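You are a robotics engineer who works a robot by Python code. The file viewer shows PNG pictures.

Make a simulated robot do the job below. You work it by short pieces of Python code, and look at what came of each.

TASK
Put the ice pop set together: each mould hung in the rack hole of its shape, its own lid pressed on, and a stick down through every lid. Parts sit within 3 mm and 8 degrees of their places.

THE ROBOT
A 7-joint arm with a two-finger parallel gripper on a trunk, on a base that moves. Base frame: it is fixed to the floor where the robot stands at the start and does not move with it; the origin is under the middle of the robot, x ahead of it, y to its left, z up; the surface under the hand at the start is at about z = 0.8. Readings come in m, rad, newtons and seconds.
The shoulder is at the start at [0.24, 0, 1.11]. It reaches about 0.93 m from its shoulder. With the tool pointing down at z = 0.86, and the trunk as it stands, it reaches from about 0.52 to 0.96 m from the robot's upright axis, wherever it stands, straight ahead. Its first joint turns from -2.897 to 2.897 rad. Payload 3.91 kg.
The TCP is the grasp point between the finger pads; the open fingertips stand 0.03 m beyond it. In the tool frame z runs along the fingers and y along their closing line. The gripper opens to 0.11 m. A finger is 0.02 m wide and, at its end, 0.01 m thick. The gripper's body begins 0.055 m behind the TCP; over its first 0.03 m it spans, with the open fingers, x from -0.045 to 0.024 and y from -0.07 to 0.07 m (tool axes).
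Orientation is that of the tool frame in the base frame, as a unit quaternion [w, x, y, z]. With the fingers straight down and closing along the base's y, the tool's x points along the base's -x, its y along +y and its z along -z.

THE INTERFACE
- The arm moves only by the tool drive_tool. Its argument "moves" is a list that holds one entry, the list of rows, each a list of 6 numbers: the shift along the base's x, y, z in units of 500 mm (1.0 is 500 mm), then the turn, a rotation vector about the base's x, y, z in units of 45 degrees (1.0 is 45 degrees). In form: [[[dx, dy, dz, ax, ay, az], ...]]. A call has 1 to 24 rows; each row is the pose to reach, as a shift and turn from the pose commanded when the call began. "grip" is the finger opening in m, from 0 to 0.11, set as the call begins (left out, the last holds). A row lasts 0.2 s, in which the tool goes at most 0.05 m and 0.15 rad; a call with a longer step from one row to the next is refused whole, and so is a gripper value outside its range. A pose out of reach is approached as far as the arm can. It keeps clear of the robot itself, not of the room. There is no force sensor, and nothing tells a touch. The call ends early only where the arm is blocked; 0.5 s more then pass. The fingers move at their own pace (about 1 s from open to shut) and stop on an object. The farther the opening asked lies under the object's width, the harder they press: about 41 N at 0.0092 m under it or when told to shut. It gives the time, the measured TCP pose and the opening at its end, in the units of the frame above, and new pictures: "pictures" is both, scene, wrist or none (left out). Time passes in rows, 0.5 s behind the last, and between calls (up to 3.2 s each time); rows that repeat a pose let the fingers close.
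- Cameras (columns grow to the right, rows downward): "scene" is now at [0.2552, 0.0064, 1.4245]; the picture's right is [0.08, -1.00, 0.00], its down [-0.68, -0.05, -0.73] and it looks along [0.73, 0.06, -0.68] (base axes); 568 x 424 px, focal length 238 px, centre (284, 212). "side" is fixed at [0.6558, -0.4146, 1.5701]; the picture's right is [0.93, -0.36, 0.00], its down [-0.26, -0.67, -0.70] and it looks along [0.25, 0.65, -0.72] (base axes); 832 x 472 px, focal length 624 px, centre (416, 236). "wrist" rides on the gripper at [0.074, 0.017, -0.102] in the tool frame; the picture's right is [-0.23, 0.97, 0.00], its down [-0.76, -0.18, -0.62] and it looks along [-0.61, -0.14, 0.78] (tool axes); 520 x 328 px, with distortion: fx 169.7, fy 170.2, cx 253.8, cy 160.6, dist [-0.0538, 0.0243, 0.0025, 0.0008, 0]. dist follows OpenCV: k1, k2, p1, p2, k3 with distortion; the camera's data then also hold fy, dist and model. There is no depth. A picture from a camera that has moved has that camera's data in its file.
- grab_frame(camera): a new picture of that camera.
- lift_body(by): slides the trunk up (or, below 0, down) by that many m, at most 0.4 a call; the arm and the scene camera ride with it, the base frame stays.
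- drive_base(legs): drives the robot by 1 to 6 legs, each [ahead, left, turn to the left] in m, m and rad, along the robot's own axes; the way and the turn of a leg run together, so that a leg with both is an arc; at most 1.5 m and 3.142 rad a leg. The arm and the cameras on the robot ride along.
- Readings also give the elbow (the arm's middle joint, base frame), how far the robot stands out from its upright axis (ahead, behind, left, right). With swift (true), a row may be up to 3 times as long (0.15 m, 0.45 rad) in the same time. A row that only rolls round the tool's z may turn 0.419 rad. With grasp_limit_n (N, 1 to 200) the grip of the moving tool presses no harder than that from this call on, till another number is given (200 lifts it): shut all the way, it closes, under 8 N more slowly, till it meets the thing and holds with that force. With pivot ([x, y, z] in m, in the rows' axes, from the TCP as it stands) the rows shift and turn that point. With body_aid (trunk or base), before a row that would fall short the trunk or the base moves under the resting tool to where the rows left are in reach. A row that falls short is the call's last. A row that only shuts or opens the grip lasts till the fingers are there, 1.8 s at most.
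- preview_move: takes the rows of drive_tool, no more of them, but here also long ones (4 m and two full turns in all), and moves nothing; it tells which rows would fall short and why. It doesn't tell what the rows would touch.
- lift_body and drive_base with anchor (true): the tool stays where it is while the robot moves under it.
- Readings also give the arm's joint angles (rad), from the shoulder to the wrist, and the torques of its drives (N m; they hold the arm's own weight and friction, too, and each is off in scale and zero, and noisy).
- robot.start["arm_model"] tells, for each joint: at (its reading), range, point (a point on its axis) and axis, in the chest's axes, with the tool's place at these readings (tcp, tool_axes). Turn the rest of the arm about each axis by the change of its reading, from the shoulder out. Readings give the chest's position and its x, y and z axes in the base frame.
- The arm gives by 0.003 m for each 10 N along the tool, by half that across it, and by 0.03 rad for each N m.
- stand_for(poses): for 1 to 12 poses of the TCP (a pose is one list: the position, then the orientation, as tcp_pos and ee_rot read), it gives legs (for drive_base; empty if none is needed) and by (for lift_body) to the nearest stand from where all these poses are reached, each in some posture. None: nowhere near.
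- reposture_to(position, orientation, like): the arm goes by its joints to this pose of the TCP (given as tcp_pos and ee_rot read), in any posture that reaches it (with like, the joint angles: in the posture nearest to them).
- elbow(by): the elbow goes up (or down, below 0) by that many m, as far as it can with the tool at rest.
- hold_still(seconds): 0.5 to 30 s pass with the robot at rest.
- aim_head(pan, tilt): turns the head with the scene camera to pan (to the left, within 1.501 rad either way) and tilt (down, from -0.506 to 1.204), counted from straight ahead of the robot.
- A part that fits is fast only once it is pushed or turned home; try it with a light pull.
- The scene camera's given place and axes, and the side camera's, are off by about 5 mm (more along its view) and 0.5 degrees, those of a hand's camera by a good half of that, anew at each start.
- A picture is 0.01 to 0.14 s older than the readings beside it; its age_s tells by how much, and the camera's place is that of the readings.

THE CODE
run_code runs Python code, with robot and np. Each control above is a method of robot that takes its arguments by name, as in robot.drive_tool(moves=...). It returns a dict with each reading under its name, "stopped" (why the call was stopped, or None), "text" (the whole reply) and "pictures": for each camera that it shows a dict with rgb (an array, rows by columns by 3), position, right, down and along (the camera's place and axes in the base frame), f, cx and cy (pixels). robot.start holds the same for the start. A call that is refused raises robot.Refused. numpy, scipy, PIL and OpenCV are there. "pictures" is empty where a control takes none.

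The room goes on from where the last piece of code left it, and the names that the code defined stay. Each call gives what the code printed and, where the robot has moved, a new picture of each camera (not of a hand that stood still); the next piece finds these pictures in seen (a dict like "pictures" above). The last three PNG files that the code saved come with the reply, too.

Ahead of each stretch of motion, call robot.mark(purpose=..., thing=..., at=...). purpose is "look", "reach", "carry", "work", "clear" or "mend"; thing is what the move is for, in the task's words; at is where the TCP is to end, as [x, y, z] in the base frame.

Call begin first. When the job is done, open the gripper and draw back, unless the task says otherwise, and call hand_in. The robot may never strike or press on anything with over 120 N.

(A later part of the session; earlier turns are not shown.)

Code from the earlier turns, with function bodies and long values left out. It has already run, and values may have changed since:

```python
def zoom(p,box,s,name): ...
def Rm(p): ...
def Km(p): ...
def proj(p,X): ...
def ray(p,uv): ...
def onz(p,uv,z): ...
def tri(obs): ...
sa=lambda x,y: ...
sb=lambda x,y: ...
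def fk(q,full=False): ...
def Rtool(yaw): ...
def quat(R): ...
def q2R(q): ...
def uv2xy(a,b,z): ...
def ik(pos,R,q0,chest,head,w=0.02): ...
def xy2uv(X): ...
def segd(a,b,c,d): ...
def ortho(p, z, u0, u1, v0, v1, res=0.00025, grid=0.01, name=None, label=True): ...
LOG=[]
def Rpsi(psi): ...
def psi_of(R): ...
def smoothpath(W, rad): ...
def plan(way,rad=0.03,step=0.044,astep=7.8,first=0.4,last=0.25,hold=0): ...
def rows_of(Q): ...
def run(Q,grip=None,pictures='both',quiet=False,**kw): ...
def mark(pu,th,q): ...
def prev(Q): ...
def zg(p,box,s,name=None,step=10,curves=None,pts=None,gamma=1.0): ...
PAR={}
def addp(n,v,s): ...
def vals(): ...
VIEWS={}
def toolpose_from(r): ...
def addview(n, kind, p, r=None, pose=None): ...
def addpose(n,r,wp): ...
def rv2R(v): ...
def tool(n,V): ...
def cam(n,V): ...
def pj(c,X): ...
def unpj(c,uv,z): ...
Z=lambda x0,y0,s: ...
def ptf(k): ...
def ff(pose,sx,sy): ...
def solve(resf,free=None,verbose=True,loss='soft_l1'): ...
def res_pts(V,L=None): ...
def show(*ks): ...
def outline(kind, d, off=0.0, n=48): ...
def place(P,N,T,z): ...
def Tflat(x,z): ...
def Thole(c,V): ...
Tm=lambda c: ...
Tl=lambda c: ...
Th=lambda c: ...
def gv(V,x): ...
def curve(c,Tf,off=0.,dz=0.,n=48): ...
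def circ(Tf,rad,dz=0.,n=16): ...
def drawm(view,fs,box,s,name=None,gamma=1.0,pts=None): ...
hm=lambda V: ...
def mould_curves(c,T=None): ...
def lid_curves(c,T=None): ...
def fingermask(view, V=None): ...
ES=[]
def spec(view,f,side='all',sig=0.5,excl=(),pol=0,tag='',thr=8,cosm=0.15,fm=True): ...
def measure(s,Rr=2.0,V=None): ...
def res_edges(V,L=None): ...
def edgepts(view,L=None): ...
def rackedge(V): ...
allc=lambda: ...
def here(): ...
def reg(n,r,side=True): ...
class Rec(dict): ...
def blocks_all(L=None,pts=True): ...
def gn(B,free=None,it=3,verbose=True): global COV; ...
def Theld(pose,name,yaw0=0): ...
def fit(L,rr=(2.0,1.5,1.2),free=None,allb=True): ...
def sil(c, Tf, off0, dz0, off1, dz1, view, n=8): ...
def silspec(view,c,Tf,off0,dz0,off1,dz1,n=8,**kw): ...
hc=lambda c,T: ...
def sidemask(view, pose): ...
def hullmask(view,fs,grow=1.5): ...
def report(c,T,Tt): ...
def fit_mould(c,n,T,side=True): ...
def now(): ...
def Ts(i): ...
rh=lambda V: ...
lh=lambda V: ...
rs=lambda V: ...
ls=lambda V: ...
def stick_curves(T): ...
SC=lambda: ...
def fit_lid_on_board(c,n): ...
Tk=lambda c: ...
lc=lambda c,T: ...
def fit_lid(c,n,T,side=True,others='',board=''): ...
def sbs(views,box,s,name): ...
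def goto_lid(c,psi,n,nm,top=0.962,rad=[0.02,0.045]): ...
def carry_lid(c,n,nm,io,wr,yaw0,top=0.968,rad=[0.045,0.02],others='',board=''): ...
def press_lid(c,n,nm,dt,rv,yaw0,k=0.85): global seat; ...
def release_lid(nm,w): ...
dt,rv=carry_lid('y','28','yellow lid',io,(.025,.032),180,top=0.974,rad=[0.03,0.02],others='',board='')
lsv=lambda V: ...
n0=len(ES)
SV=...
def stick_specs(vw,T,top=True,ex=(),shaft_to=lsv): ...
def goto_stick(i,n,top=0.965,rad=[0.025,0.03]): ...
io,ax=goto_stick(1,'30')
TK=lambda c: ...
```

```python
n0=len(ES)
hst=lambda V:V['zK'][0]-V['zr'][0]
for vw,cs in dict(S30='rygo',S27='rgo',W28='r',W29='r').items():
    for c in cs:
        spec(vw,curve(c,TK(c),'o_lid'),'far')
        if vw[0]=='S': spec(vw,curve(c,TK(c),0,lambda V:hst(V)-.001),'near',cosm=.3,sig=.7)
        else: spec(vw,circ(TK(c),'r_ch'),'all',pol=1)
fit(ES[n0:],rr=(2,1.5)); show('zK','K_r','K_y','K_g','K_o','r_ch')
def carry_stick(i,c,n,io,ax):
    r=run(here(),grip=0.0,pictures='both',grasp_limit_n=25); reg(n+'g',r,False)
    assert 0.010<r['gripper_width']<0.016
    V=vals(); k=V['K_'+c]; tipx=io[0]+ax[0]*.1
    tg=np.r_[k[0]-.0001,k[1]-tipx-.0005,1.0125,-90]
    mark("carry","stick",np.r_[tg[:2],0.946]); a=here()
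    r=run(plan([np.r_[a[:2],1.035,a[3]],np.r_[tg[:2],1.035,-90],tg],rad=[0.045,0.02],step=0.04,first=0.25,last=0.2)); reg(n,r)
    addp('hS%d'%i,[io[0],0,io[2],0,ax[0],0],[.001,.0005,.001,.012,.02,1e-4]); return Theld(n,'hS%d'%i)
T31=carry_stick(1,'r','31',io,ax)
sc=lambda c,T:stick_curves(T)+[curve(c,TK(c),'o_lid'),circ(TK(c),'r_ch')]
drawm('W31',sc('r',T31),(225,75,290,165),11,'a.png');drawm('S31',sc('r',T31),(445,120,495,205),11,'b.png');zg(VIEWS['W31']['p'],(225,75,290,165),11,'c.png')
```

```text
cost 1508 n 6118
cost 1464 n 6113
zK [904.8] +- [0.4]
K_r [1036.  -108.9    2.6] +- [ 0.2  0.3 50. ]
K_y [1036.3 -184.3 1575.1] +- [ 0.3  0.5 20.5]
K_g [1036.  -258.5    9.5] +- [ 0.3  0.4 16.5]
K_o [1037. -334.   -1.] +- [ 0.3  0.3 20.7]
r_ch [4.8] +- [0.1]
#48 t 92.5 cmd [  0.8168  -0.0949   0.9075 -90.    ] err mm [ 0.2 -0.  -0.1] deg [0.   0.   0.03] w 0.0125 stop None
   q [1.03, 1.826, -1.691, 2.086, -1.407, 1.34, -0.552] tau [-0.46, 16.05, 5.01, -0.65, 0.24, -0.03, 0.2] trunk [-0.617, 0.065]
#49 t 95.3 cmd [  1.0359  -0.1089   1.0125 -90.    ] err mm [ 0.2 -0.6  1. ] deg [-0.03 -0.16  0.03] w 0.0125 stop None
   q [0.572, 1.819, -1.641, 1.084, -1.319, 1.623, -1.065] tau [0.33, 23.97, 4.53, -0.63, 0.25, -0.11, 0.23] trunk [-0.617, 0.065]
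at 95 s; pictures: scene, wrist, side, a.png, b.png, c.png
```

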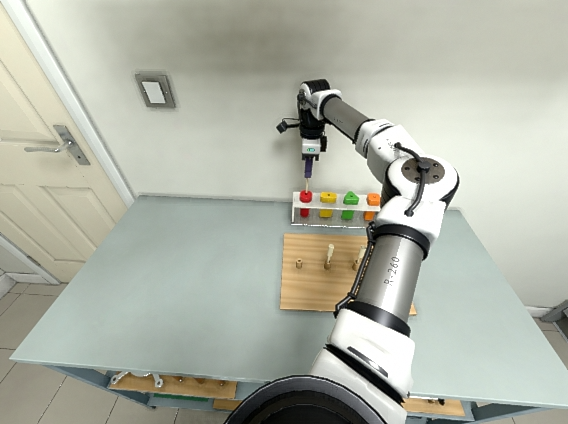

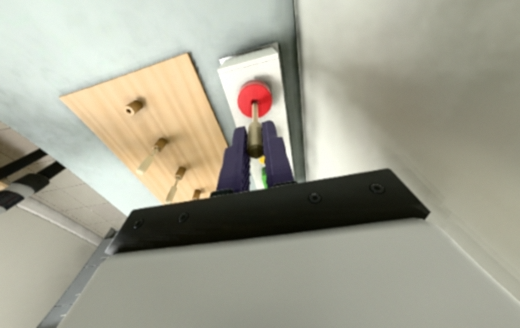

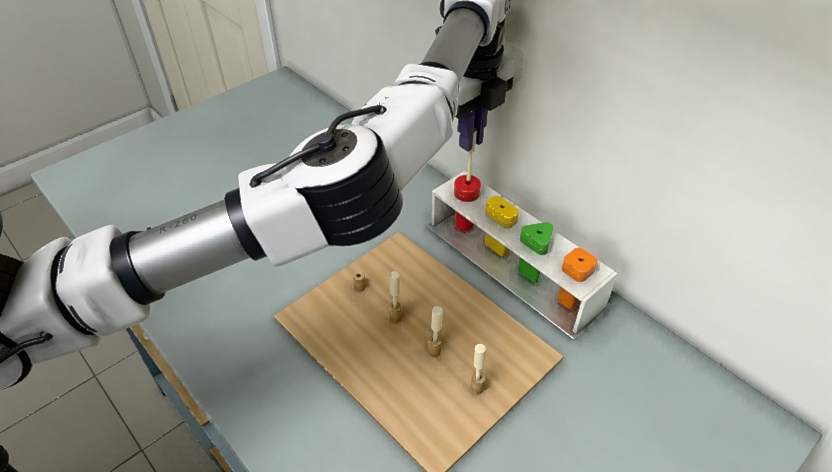

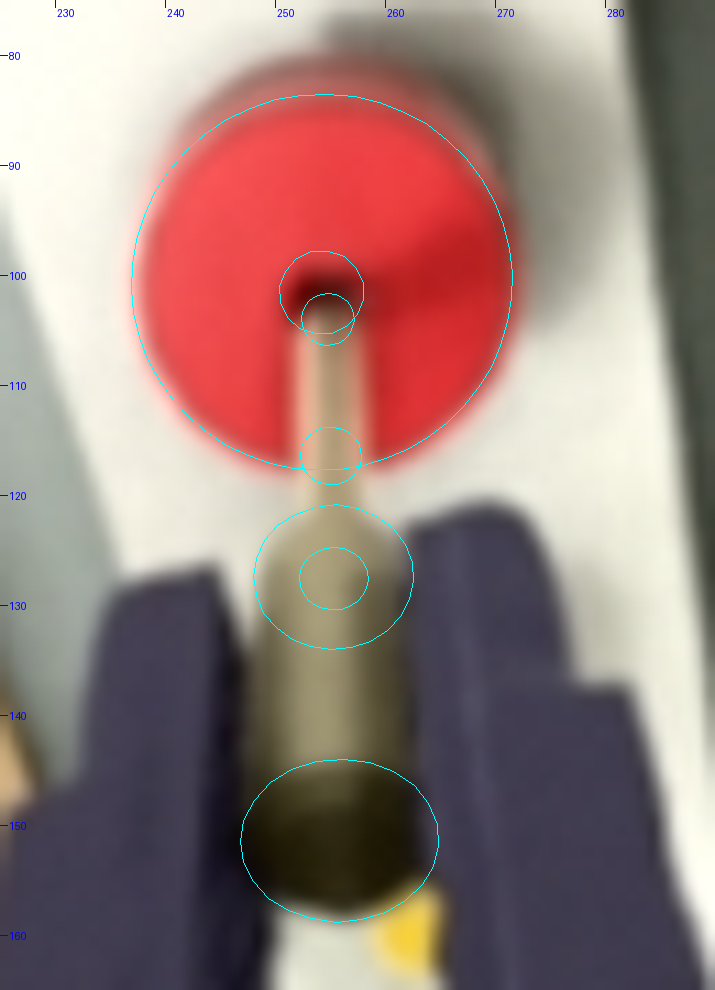

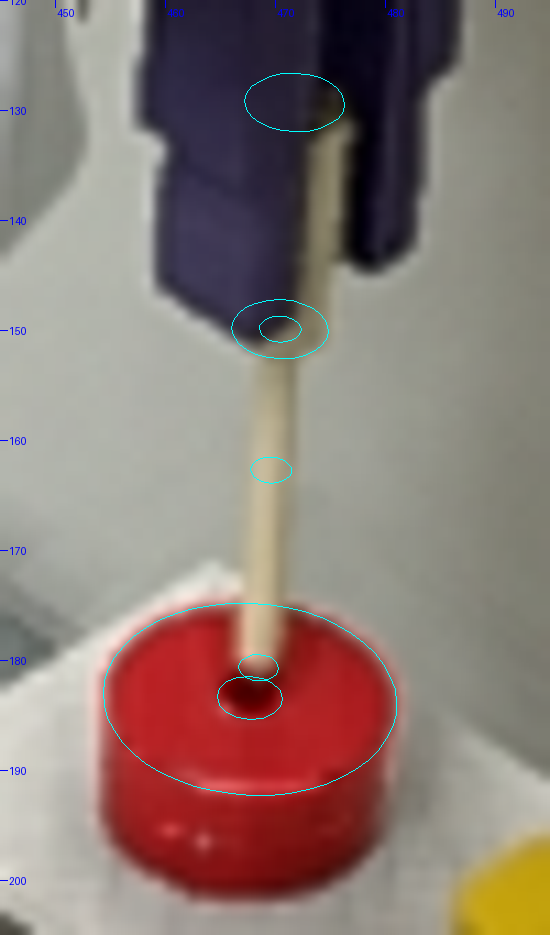

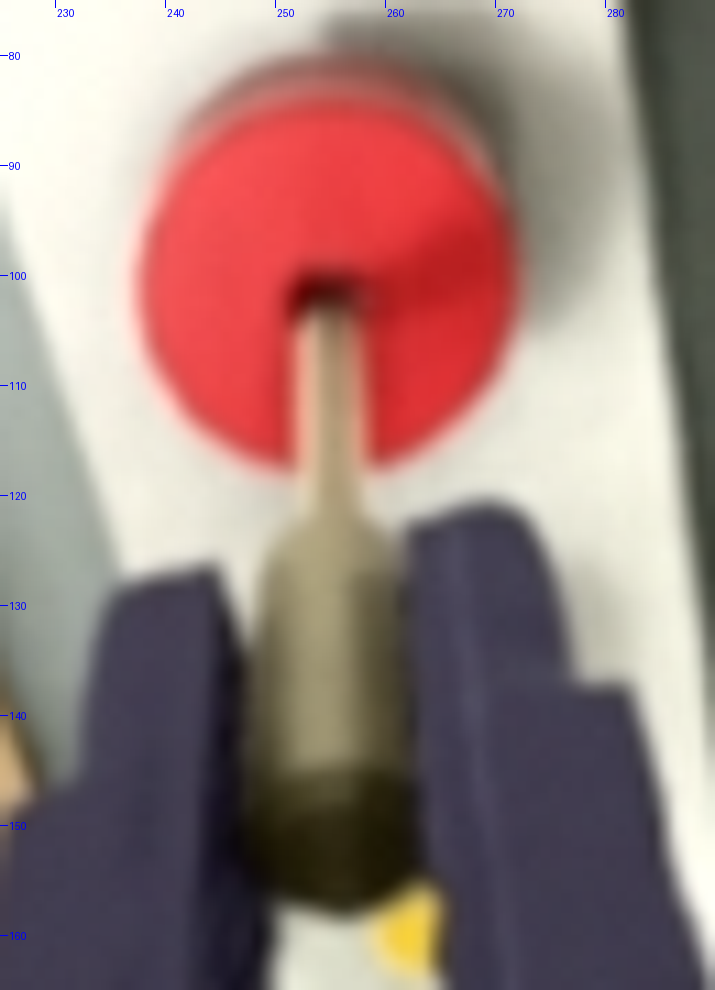

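```python
addp('tipr',.0024,.0006)
def fit_stick(c,n,T,i):
    n0=len(ES); W='W'+n; S='S'+n
    ends=lambda V:ls(V)-.003
    sm=hullmask(W,[circ(T,rs,lh,24),circ(T,rs,ls,24)],2.0); hmk=hullmask(W,[circ(T,rh,0,24),circ(T,rh,lh,24)],1.5)
    silspec(W,'',T,rs,lh,rs,ends,n=10,sig=.5,excl=[hmk],thr=6,fm=False)
    spec(W,circ(T,'tipr',ls,16),'near',cosm=.5,sig=.7,fm=False,pol=-1)
    spec(W,circ(T,rh,lh,24),'near',sig=.7,thr=6,excl=[sm],fm=False)
    spec(W,circ(T,rh,.001,24),'far',sig=.8,cosm=.6,fm=False)
    spec(W,curve(c,TK(c),'o_lid'),'far',excl=[sm,hmk]);spec(W,curve(c,TK(c),'o_lid'),'near',cosm=.3,sig=.9);spec(W,curve(c,TK(c),0,hst),'near',cosm=.3,sig=1)
    allm=hullmask(W,[curve(c,TK(c)),curve(c,TK(c),0,hst),circ(T,.02,0)],3)
    spec(W,rackedge,'all',pol=-1,excl=[allm],sig=.6)
    ex=[sidemask(S,n)]
    silspec(S,'',T,rs,lambda V:lh(V)+.004,rs,ends,n=12,sig=.5,excl=ex,thr=5)
    spec(S,circ(T,'tipr',ls,16),'near',cosm=.5,sig=.7,pol=-1)
    fit(ES[n0:],rr=(1.6,1.3,1.0))
    V=vals(); t,R=T(V); h=TK(c)(V)[0]; tip=t-R[:,2]*ls(V); ax=-R[:,2]
    print('tip-hole',((tip-h)*1000).round(2),'axis',ax,'tcp true-cmd',((tool(n,V)[0]-here()[:3])*1000).round(2)); show('hS%d'%i,'sk','K_'+c,'p_'+n)
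    drawm(W,sc(c,T),(225,75,290,165),9,'a.png',pts=edgepts(W)); q=pj(cam(S,V),h)[0]; drawm(S,sc(c,T),(q[0]-22,q[1]-45,q[0]+28,q[1]+22),12,'b.png',pts=edgepts(S))
    return tip-h,ax
dt,ax=fit_stick('r','31',T31,1)
```

```text
cost 1511 n 6234
cost 1512 n 6243
cost 1513 n 6244
tip-hole [-0.18 -0.51  8.14] axis [ 0.0004 -0.0065 -1.    ] tcp true-cmd [-0.18 -0.14  0.85]
hS1 [  0.2   0.1   2.7   1.5 -10.1   0. ] +- [0.6 0.3 0.7 5.  8.5 0.1]
sk [ 6.7 38.3  2.9 97.7] +- [0.  0.2 0.  1.8]
K_r [1036.  -108.9    2.5] +- [ 0.2  0.3 50. ]
p_31 [-0.4  0.5 -0.1  1.2  1.  -0.3] +- [0.3 0.3 0.5 1.9 1.8 1.9]
at 95 s; pictures: a.png, b.png
```

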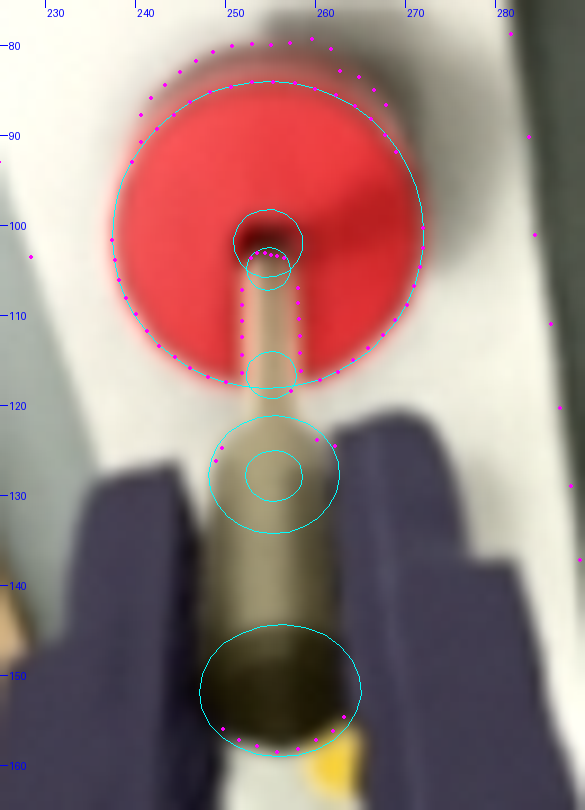

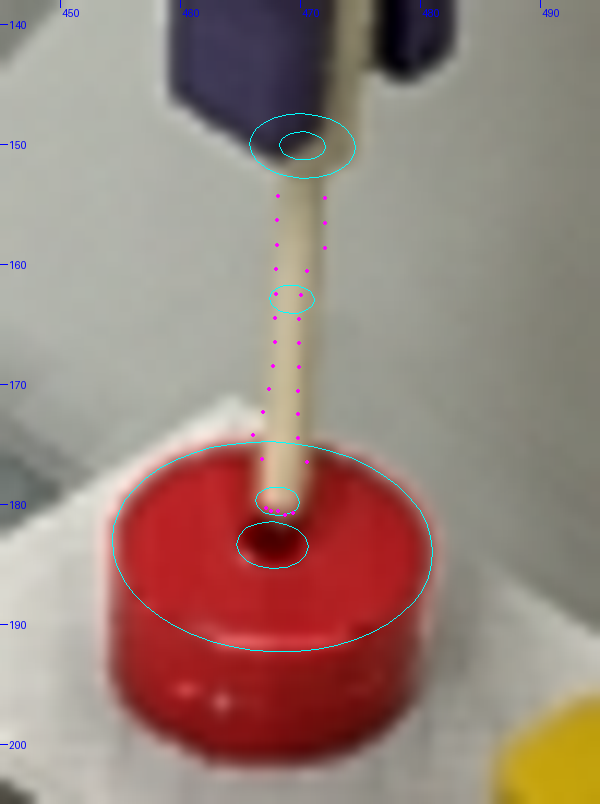

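```python
a=here(); V=vals(); depth=dt[2]+ls(V)-lh(V); sseat=a[2]-depth; print(sseat)
xy=a[:2]-dt[:2]+np.array([0,.0001])
mark("work","stick",np.r_[xy,sseat])
r=run(np.array([np.r_[xy,a[2]-d,-90] for d in (.002,.0055,.009,.013,.017)])); reg('32',r)
zg(VIEWS['W32']['p'],(225,75,290,165),8,'a.png');zg(VIEWS['S32']['p'],(445,135,495,205),10,'b.png')
```

```text
0.9450315645979198
#50 t 96.8 cmd [  1.036   -0.1083   0.9955 -90.    ] err mm [-1.8  0.5 -0.3] deg [ 0.06 -0.09  0.03] w 0.0125 stop None
   q [0.578, 1.798, -1.653, 1.101, -1.332, 1.599, -1.054] tau [-0.56, 23.76, 4.65, -0.9, 0.19, -0.12, 0.19] trunk [-0.617, 0.065]
at 97 s; pictures: scene, wrist, side, a.png, b.png
```

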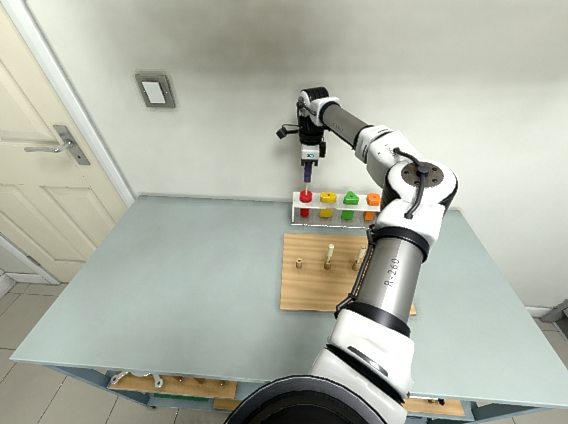

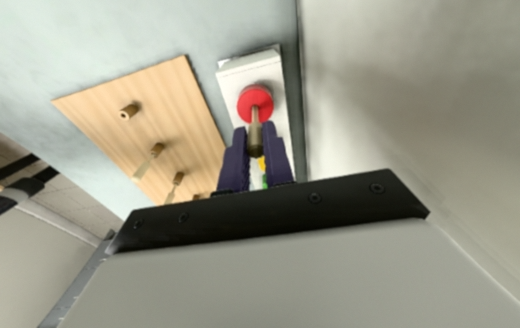

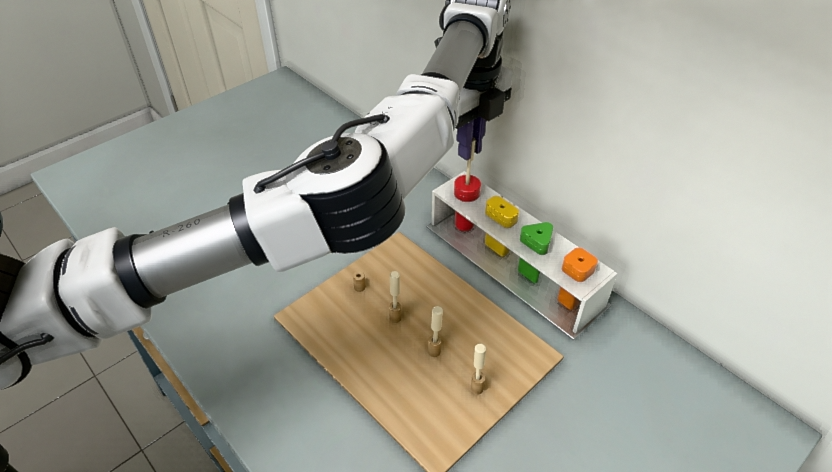

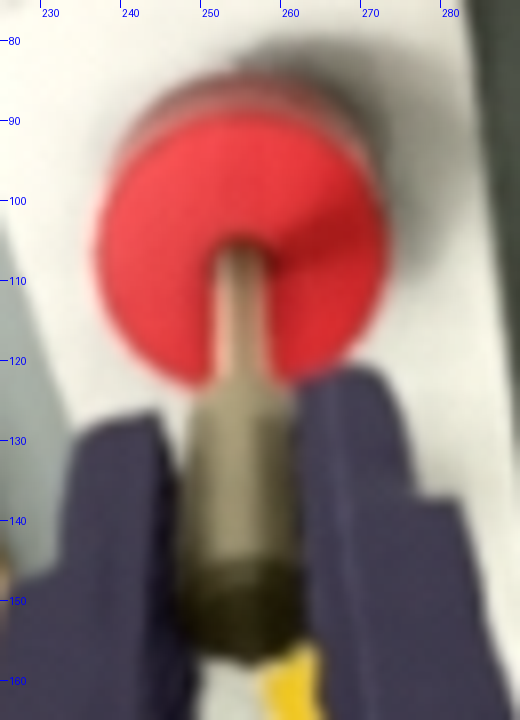

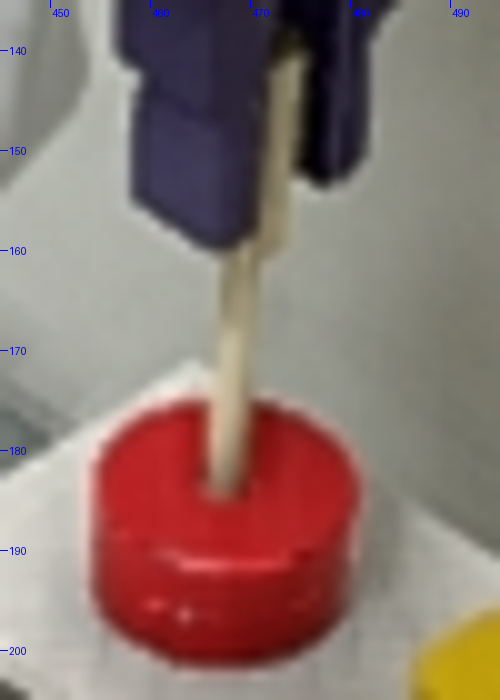

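```python
a=here(); d=a[2]-(sseat-.003); tg=np.r_[a[0]+ax[0]*d+.0002,a[1]+ax[1]*d,sseat-.003,-90]
mark("work","stick",np.r_[tg[:2],sseat])
r=run(plan([tg],step=0.012,first=0.6,last=0.3)); reg('33',r)
T33=Theld('33','hS1')
drawm('W33',sc('r',T33),(215,85,300,175),8,'a.png');zg(VIEWS['S33']['p'],(440,145,500,235),9,'b.png')
```

```text
#51 t 98.1 cmd [  1.0363  -0.1087   0.942  -90.    ] err mm [0.1 0.6 5.1] deg [ 0.19 -0.28  0.19] w 0.0125 stop None
   q [0.585, 1.735, -1.689, 1.131, -1.372, 1.529, -1.04] tau [1.29, 18.84, 2.56, -0.4, -0.01, 0.07, 0.14] trunk [-0.617, 0.065]
at 98 s; pictures: scene, wrist, side, a.png, b.png
```

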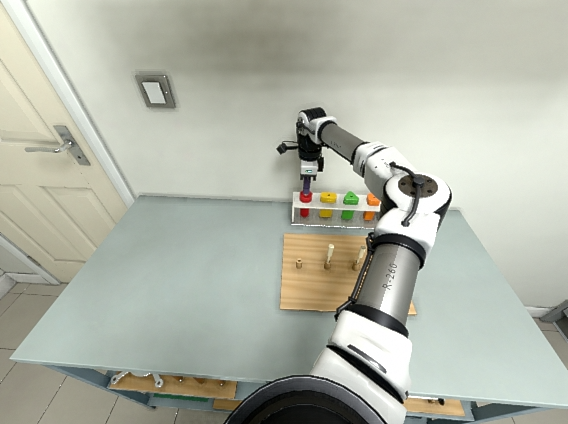

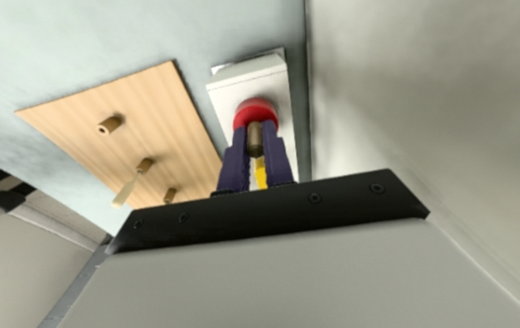

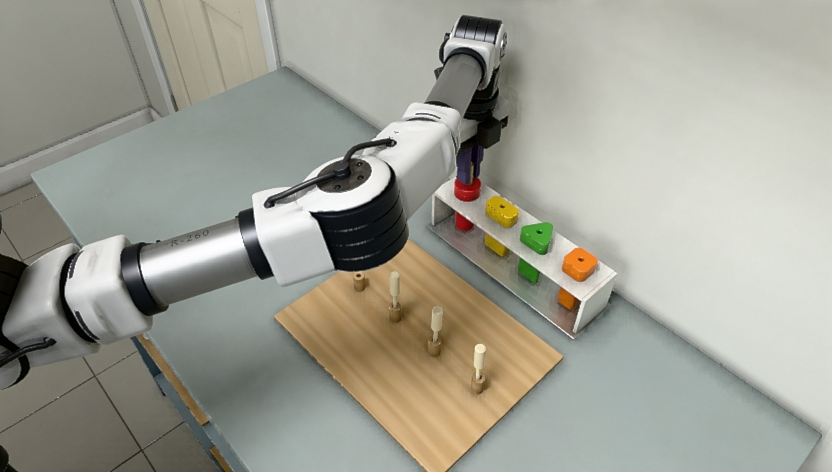

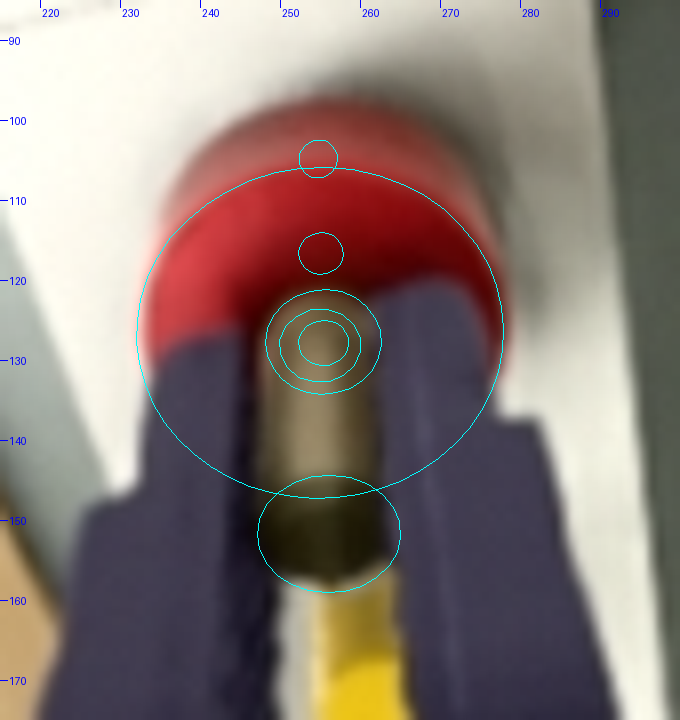

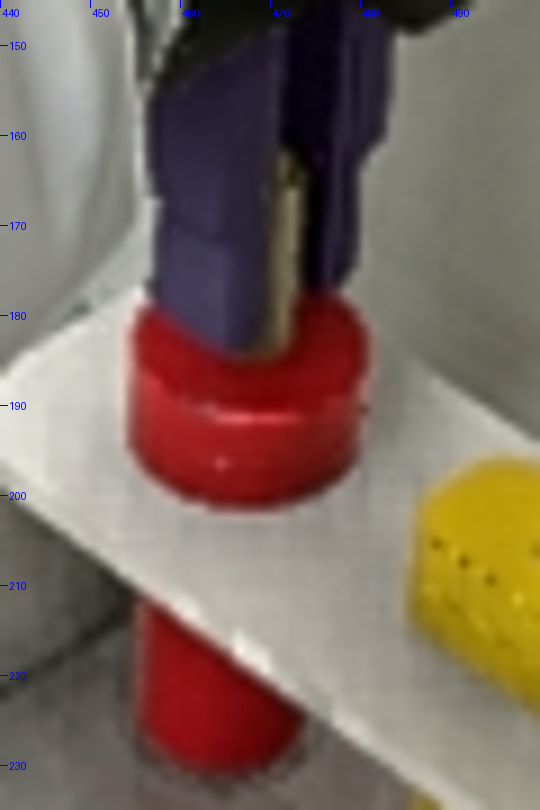

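```python
def release_stick(w=0.036):
    a=here(); mark("clear","stick",np.r_[a[:2],1.0])
    run(np.array([np.r_[a[:2],a[2]+.003,a[3]]]*2),grip=w,pictures='none',quiet=True)
def goto_stick(i,n):
    V=vals(); t,R=Ts(i)(V); b=t-R[:,2]*.085; m=t-R[:,2]*.014
    g=np.r_[b[0]-.0002,m[1]-.0003,0.9075,-90]; a=here()
    mark("reach","stick",g)
    r=run(plan([np.r_[a[:2],1.005,a[3]],np.r_[g[:2],0.975,g[3]],g],rad=[0.018,0.03],step=0.044,first=0.3,last=0.2)); reg(n,r)
    n0=len(ES); stick_specs('W'+n,Ts(i)); fit(ES[n0:],rr=(2,1.5)); V=vals(); tt,Rt=tool(n,V); t,R=Ts(i)(V)
    io=Rt.T@(t-tt); ax=Rt.T@(-R[:,2]); print('top in tool',io*1000,'axis',ax,'holder in tool',(io+ax*.085)*1000)
    drawm('W'+n,stick_curves(Ts(i)),(205,70,305,180),6,'a.png',pts=edgepts('W'+n)); zg(VIEWS['S'+n]['p'],(440,140,630,330),5,'b.png'); return io,ax
release_stick()
assert LOG[-1]['r']['gripper_width']>0.022
io,ax=goto_stick(2,'34')
```

```text
#52 t 99.1 cmd [  1.0363  -0.1087   0.945  -90.    ] err mm [-1.  -0.8  0.5] deg [ 0.19 -0.28  0.19] w 0.0357 stop None
#53 t 101.7 cmd [  0.8191  -0.1774   0.9075 -90.    ] err mm [-0.6  0.9  0.5] deg [-0.03 -0.16  0.03] w 0.0357 stop None
   q [1.206, 1.784, -1.677, 2.049, -1.429, 1.379, -0.754] tau [-0.52, 16.34, 5.27, -0.19, 0.17, -0.01, 0.25] trunk [-0.617, 0.065]
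cost 1523 n 6284
cost 1522 n 6282
top in tool [-0.6107  2.5185  2.843 ] axis [-0.0125 -0.0256  0.9996] holder in tool [-1.6744  0.3424 87.8084]
at 102 s; pictures: scene, wrist, side, a.png, b.png
```

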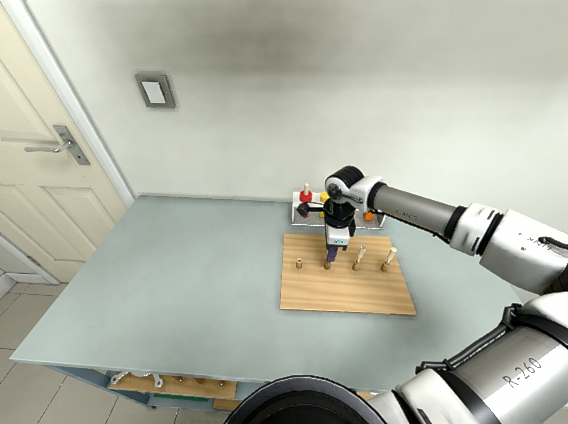

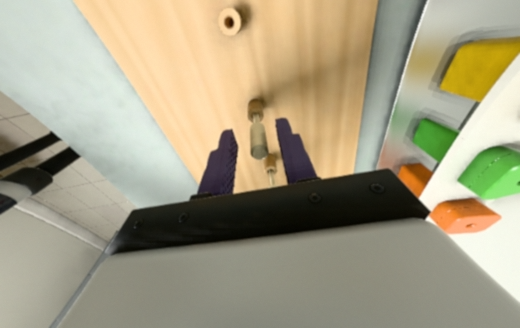

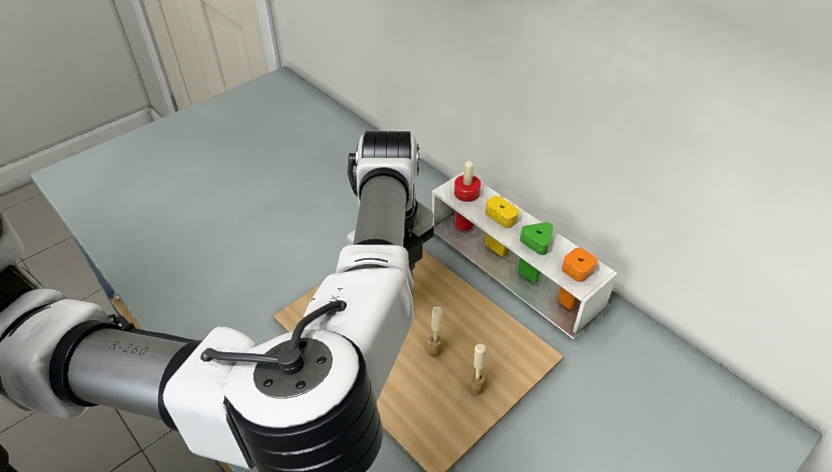

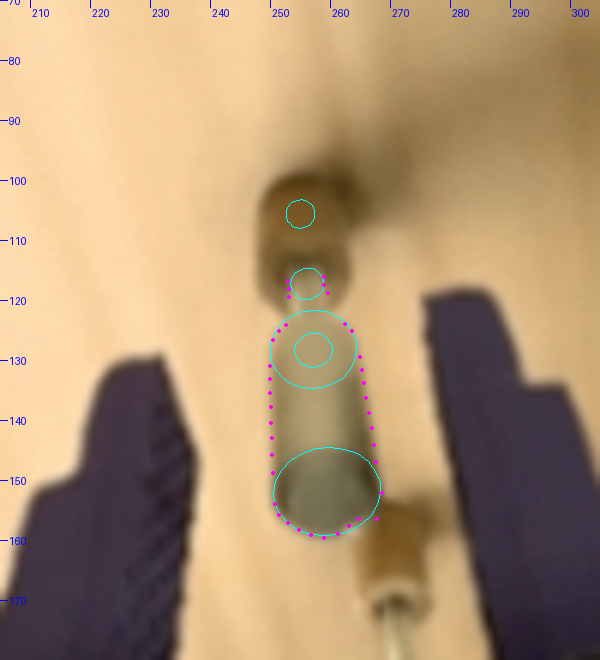

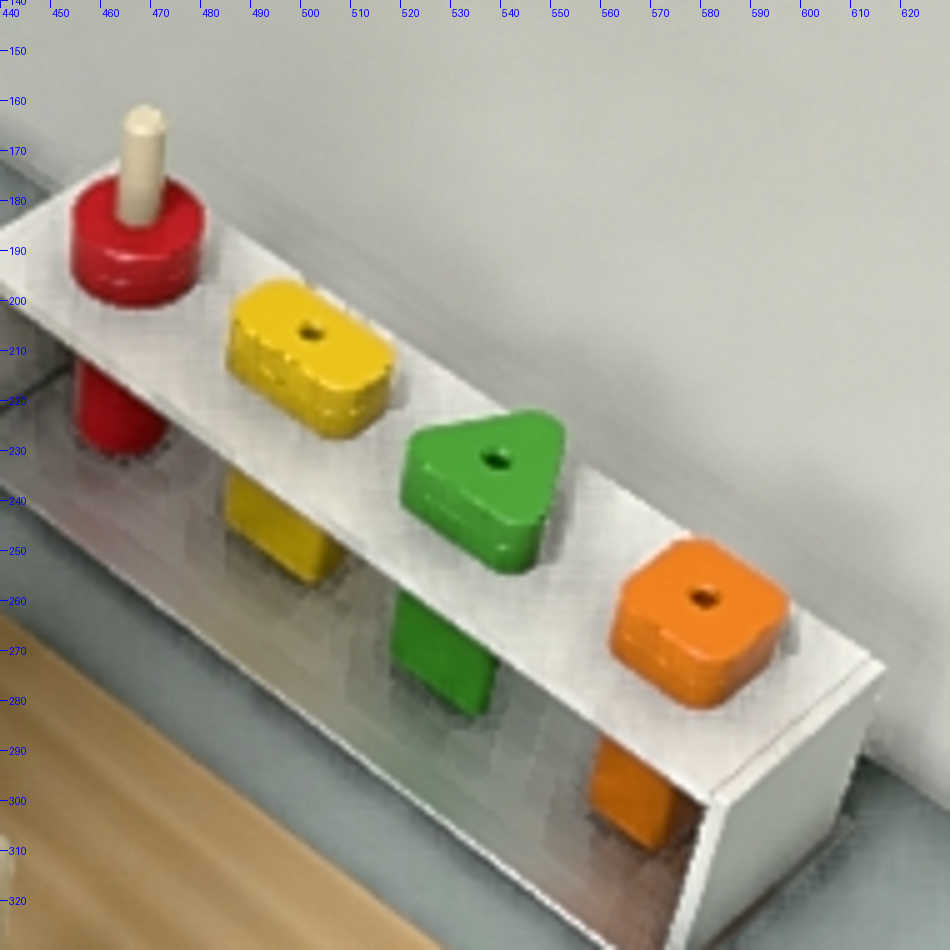

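```python
T35=carry_stick(2,'y','35',io,ax)
dt,ax=fit_stick('y','35',T35,2)
```

```text
#54 t 103.3 cmd [  0.8191  -0.1774   0.9075 -90.    ] err mm [-0.6  1.   0.6] deg [-0.03 -0.16  0.03] w 0.0127 stop None
   q [1.206, 1.784, -1.677, 2.049, -1.429, 1.379, -0.754] tau [-0.22, 16.39, 5.26, -0.56, 0.22, -0.06, 0.2] trunk [-0.617, 0.065]
#55 t 106.2 cmd [  1.0362  -0.1829   1.0125 -90.    ] err mm [-0.1 -0.1  0.2] deg [-0.03 -0.16  0.03] w 0.0127 stop None
   q [0.663, 1.815, -1.646, 1.04, -1.323, 1.628, -1.199] tau [-0.45, 24.45, 4.32, -0.68, 0.24, 0.0, 0.24] trunk [-0.617, 0.065]
cost 1586 n 6400
cost 1585 n 6401
cost 1575 n 6399
tip-hole [-0.12 -0.25  7.65] axis [-0.0003  0.0017 -1.    ] tcp true-cmd [ 0.03 -0.41 -0.1 ]
hS2 [-1.3  0.2  2.5  0.4 -0.6  0. ] +- [0.6 0.3 0.7 5.  8.3 0.1]
sk [ 6.7 38.3  2.9 97.5] +- [0.  0.2 0.  1.4]
K_y [1036.5 -184.2 1569.6] +- [ 0.3  0.4 13.2]
p_35 [ 0.1 -0.3 -0.3 -0.  -0.2 -0.4] +- [0.3 0.4 0.5 1.9 1.8 1.7]
at 106 s; pictures: scene, wrist, side, a.png, b.png
```

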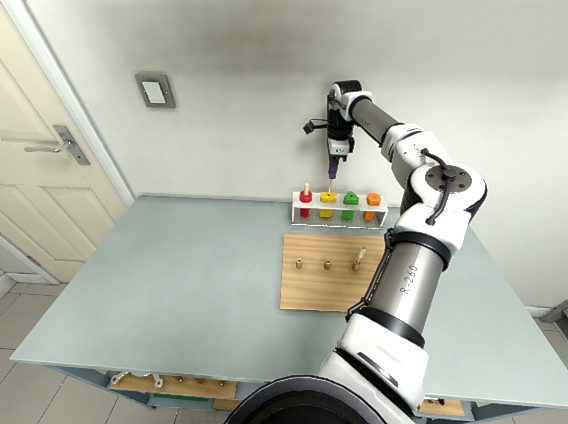

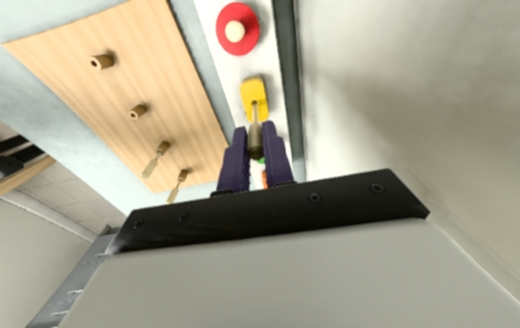

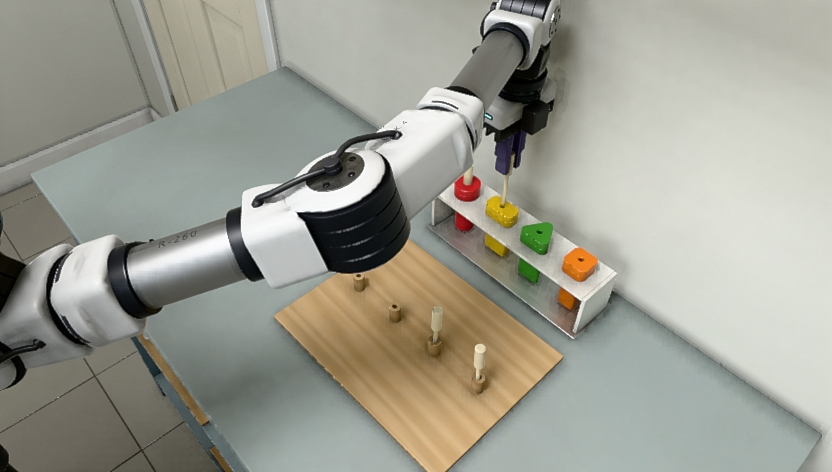

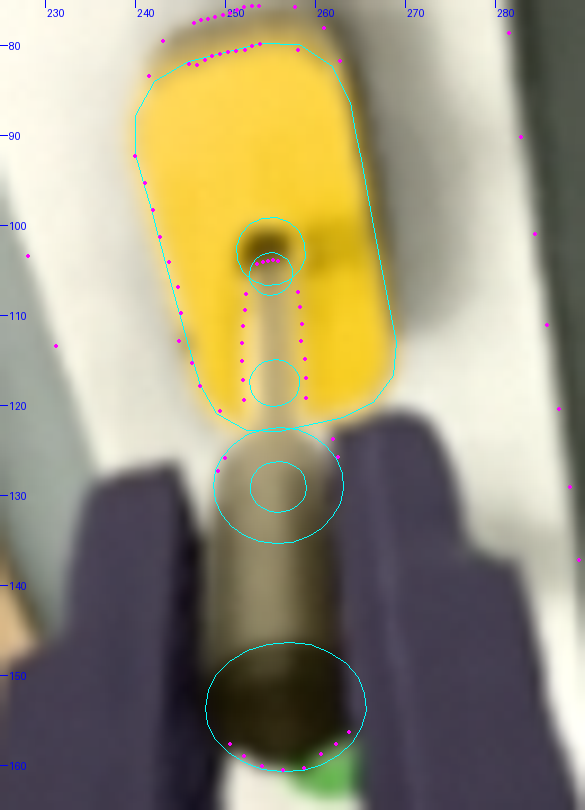

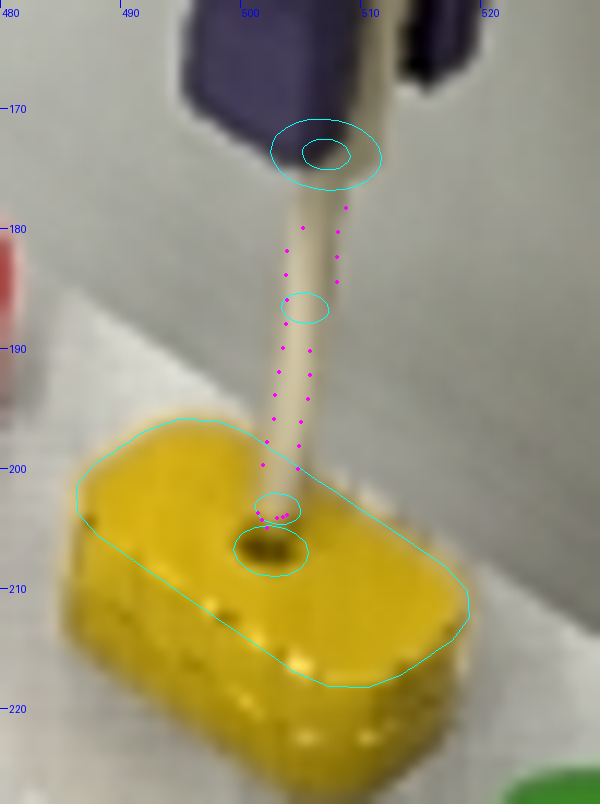

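```python
def insert_stick(c,i,n,dt,axv,bias=(0,.0003)):
    global sseat
    a=here(); V=vals(); depth=dt[2]+ls(V)-lh(V)-.0008; sseat=a[2]-depth
    xy=a[:2]-dt[:2]+np.array(bias); tot=depth+.003
    ds=[.002,.0055,.009,.013,.019,.028,.040,.051,tot-.009,tot-.004,tot]
    mark("work","stick",np.r_[xy,sseat])
    r=run(np.array([np.r_[xy+np.array(axv)*max(0,d-dt[2]),a[2]-d,-90] for d in ds])); reg(n,r); print('seat',sseat)
    T=Theld(n,'hS%d'%i); q=pj(cam('S'+n,V|vals()),TK(c)(V)[0])[0]
    drawm('W'+n,sc(c,T),(215,85,300,175),7,'a.png');zg(VIEWS['S'+n]['p'],(q[0]-30,q[1]-35,q[0]+30,q[1]+55),8,'b.png')
insert_stick('y',2,'36',dt,(0,-.005),bias=(0,.0004))
```

```text
#56 t 108.6 cmd [  1.0363  -0.1826   0.9435 -90.    ] err mm [-0.4 -0.1  2.6] deg [ 0.04 -0.25  0.03] w 0.0127 stop None
   q [0.681, 1.73, -1.691, 1.096, -1.374, 1.534, -1.171] tau [-0.59, 21.32, 3.36, -0.55, 0.14, -0.06, 0.21] trunk [-0.617, 0.065]
seat 0.9464906840845235
at 109 s; pictures: scene, wrist, side, a.png, b.png
```

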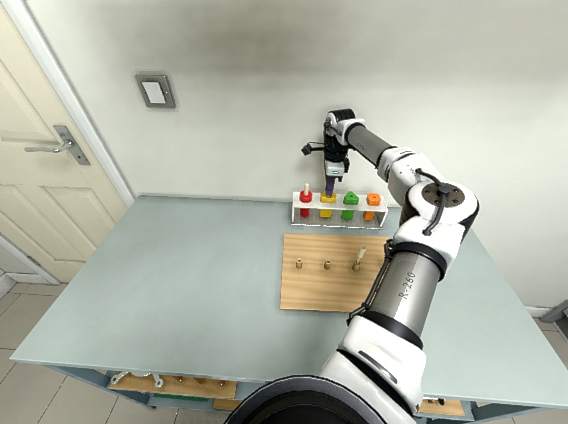

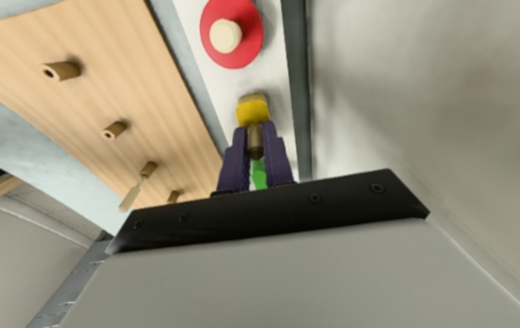

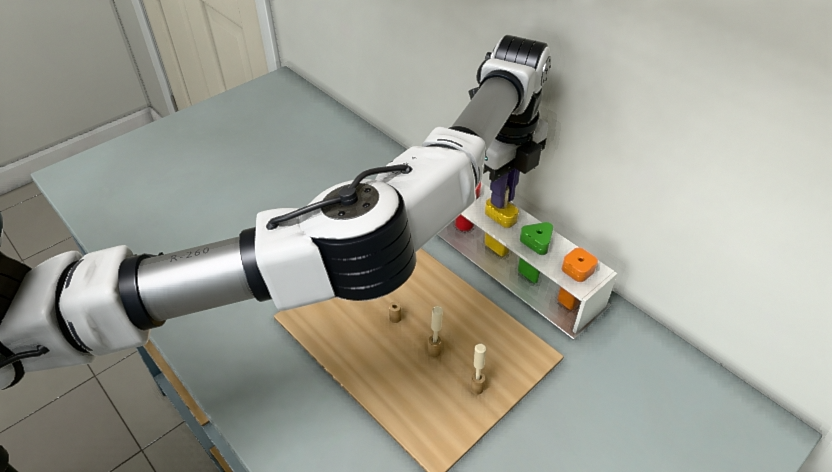

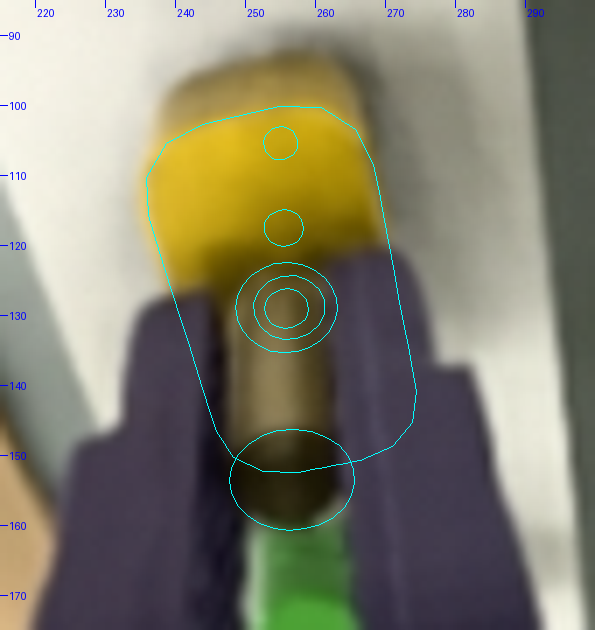

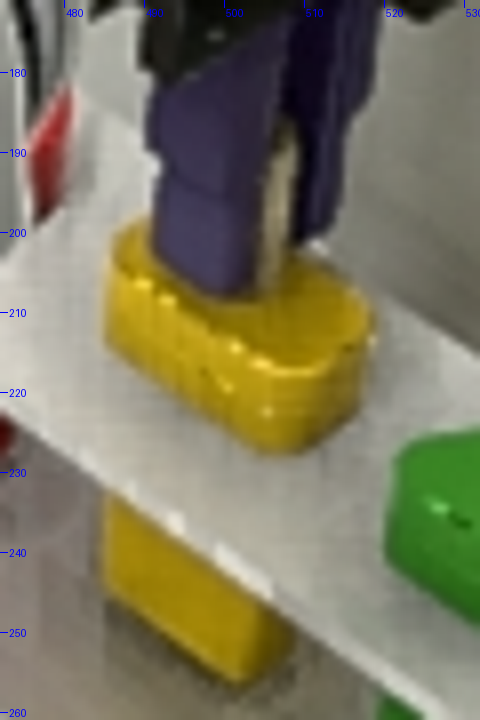

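```python
release_stick()
assert LOG[-1]['r']['gripper_width']>0.022
io,ax0=goto_stick(3,'37')
assert abs(io[0])<.003 and abs((io+ax0*.085)[1])<.0015
T38=carry_stick(3,'g','38',io,ax0)
dt,ax=fit_stick('g','38',T38,3)
zg(VIEWS['S37']['p'],(440,140,630,330),5,'c.png')
```

```text
#57 t 109.5 cmd [  1.0363  -0.1826   0.9465 -90.    ] err mm [-0.3  0.1  0.5] deg [ 0.04 -0.25  0.03] w 0.0358 stop None
#58 t 112.1 cmd [  0.8215  -0.2625   0.9075 -90.    ] err mm [-0.1  1.1  0.3] deg [-0.06 -0.32  0.19] w 0.0358 stop None
   q [1.346, 1.756, -1.67, 1.96, -1.436, 1.405, -0.979] tau [0.3, 16.88, 5.51, -0.28, 0.24, -0.05, 0.19] trunk [-0.617, 0.065]
cost 1583 n 6436
cost 1584 n 6439
top in tool [-0.893   1.9088  3.0473] axis [ 0.0113 -0.021   0.9997] holder in tool [ 0.0644  0.127  88.0233]
#59 t 113.6 cmd [  0.8215  -0.2625   0.9075 -90.    ] err mm [-0.2  1.   0.4] deg [-0.06 -0.32  0.19] w 0.0127 stop None
   q [1.346, 1.756, -1.67, 1.96, -1.436, 1.405, -0.979] tau [-0.4, 17.13, 5.36, -0.52, 0.23, -0.07, 0.2] trunk [-0.617, 0.065]
#60 t 116.3 cmd [  1.0359  -0.2591   1.0125 -90.    ] err mm [0.3 0.1 0.4] deg [ 0.04 -0.25  0.03] w 0.0127 stop None
   q [0.728, 1.801, -1.644, 0.942, -1.34, 1.642, -1.358] tau [-0.58, 24.88, 3.98, -0.69, 0.18, -0.09, 0.24] trunk [-0.617, 0.065]
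cost 1627 n 6559
cost 1630 n 6564
cost 1629 n 6568
tip-hole [0.13 1.06 8.22] axis [ 0.0004  0.0241 -0.9997] tcp true-cmd [0.1  0.56 0.6 ]
hS3 [-1.2  0.   2.8  0.6 21.9 -0. ] +- [0.5 0.3 0.7 4.9 7.8 0.1]
sk [ 6.7 38.3  2.9 97.3] +- [0.  0.2 0.  1.2]
K_g [1036.  -258.5   13.6] +- [ 0.2  0.3 11. ]
p_38 [-0.2  0.5  0.2  0.7  0.5  0.1] +- [0.3 0.3 0.5 1.9 1.8 1.7]
at 116 s; pictures: scene, wrist, side, a.png, b.png, c.png
```

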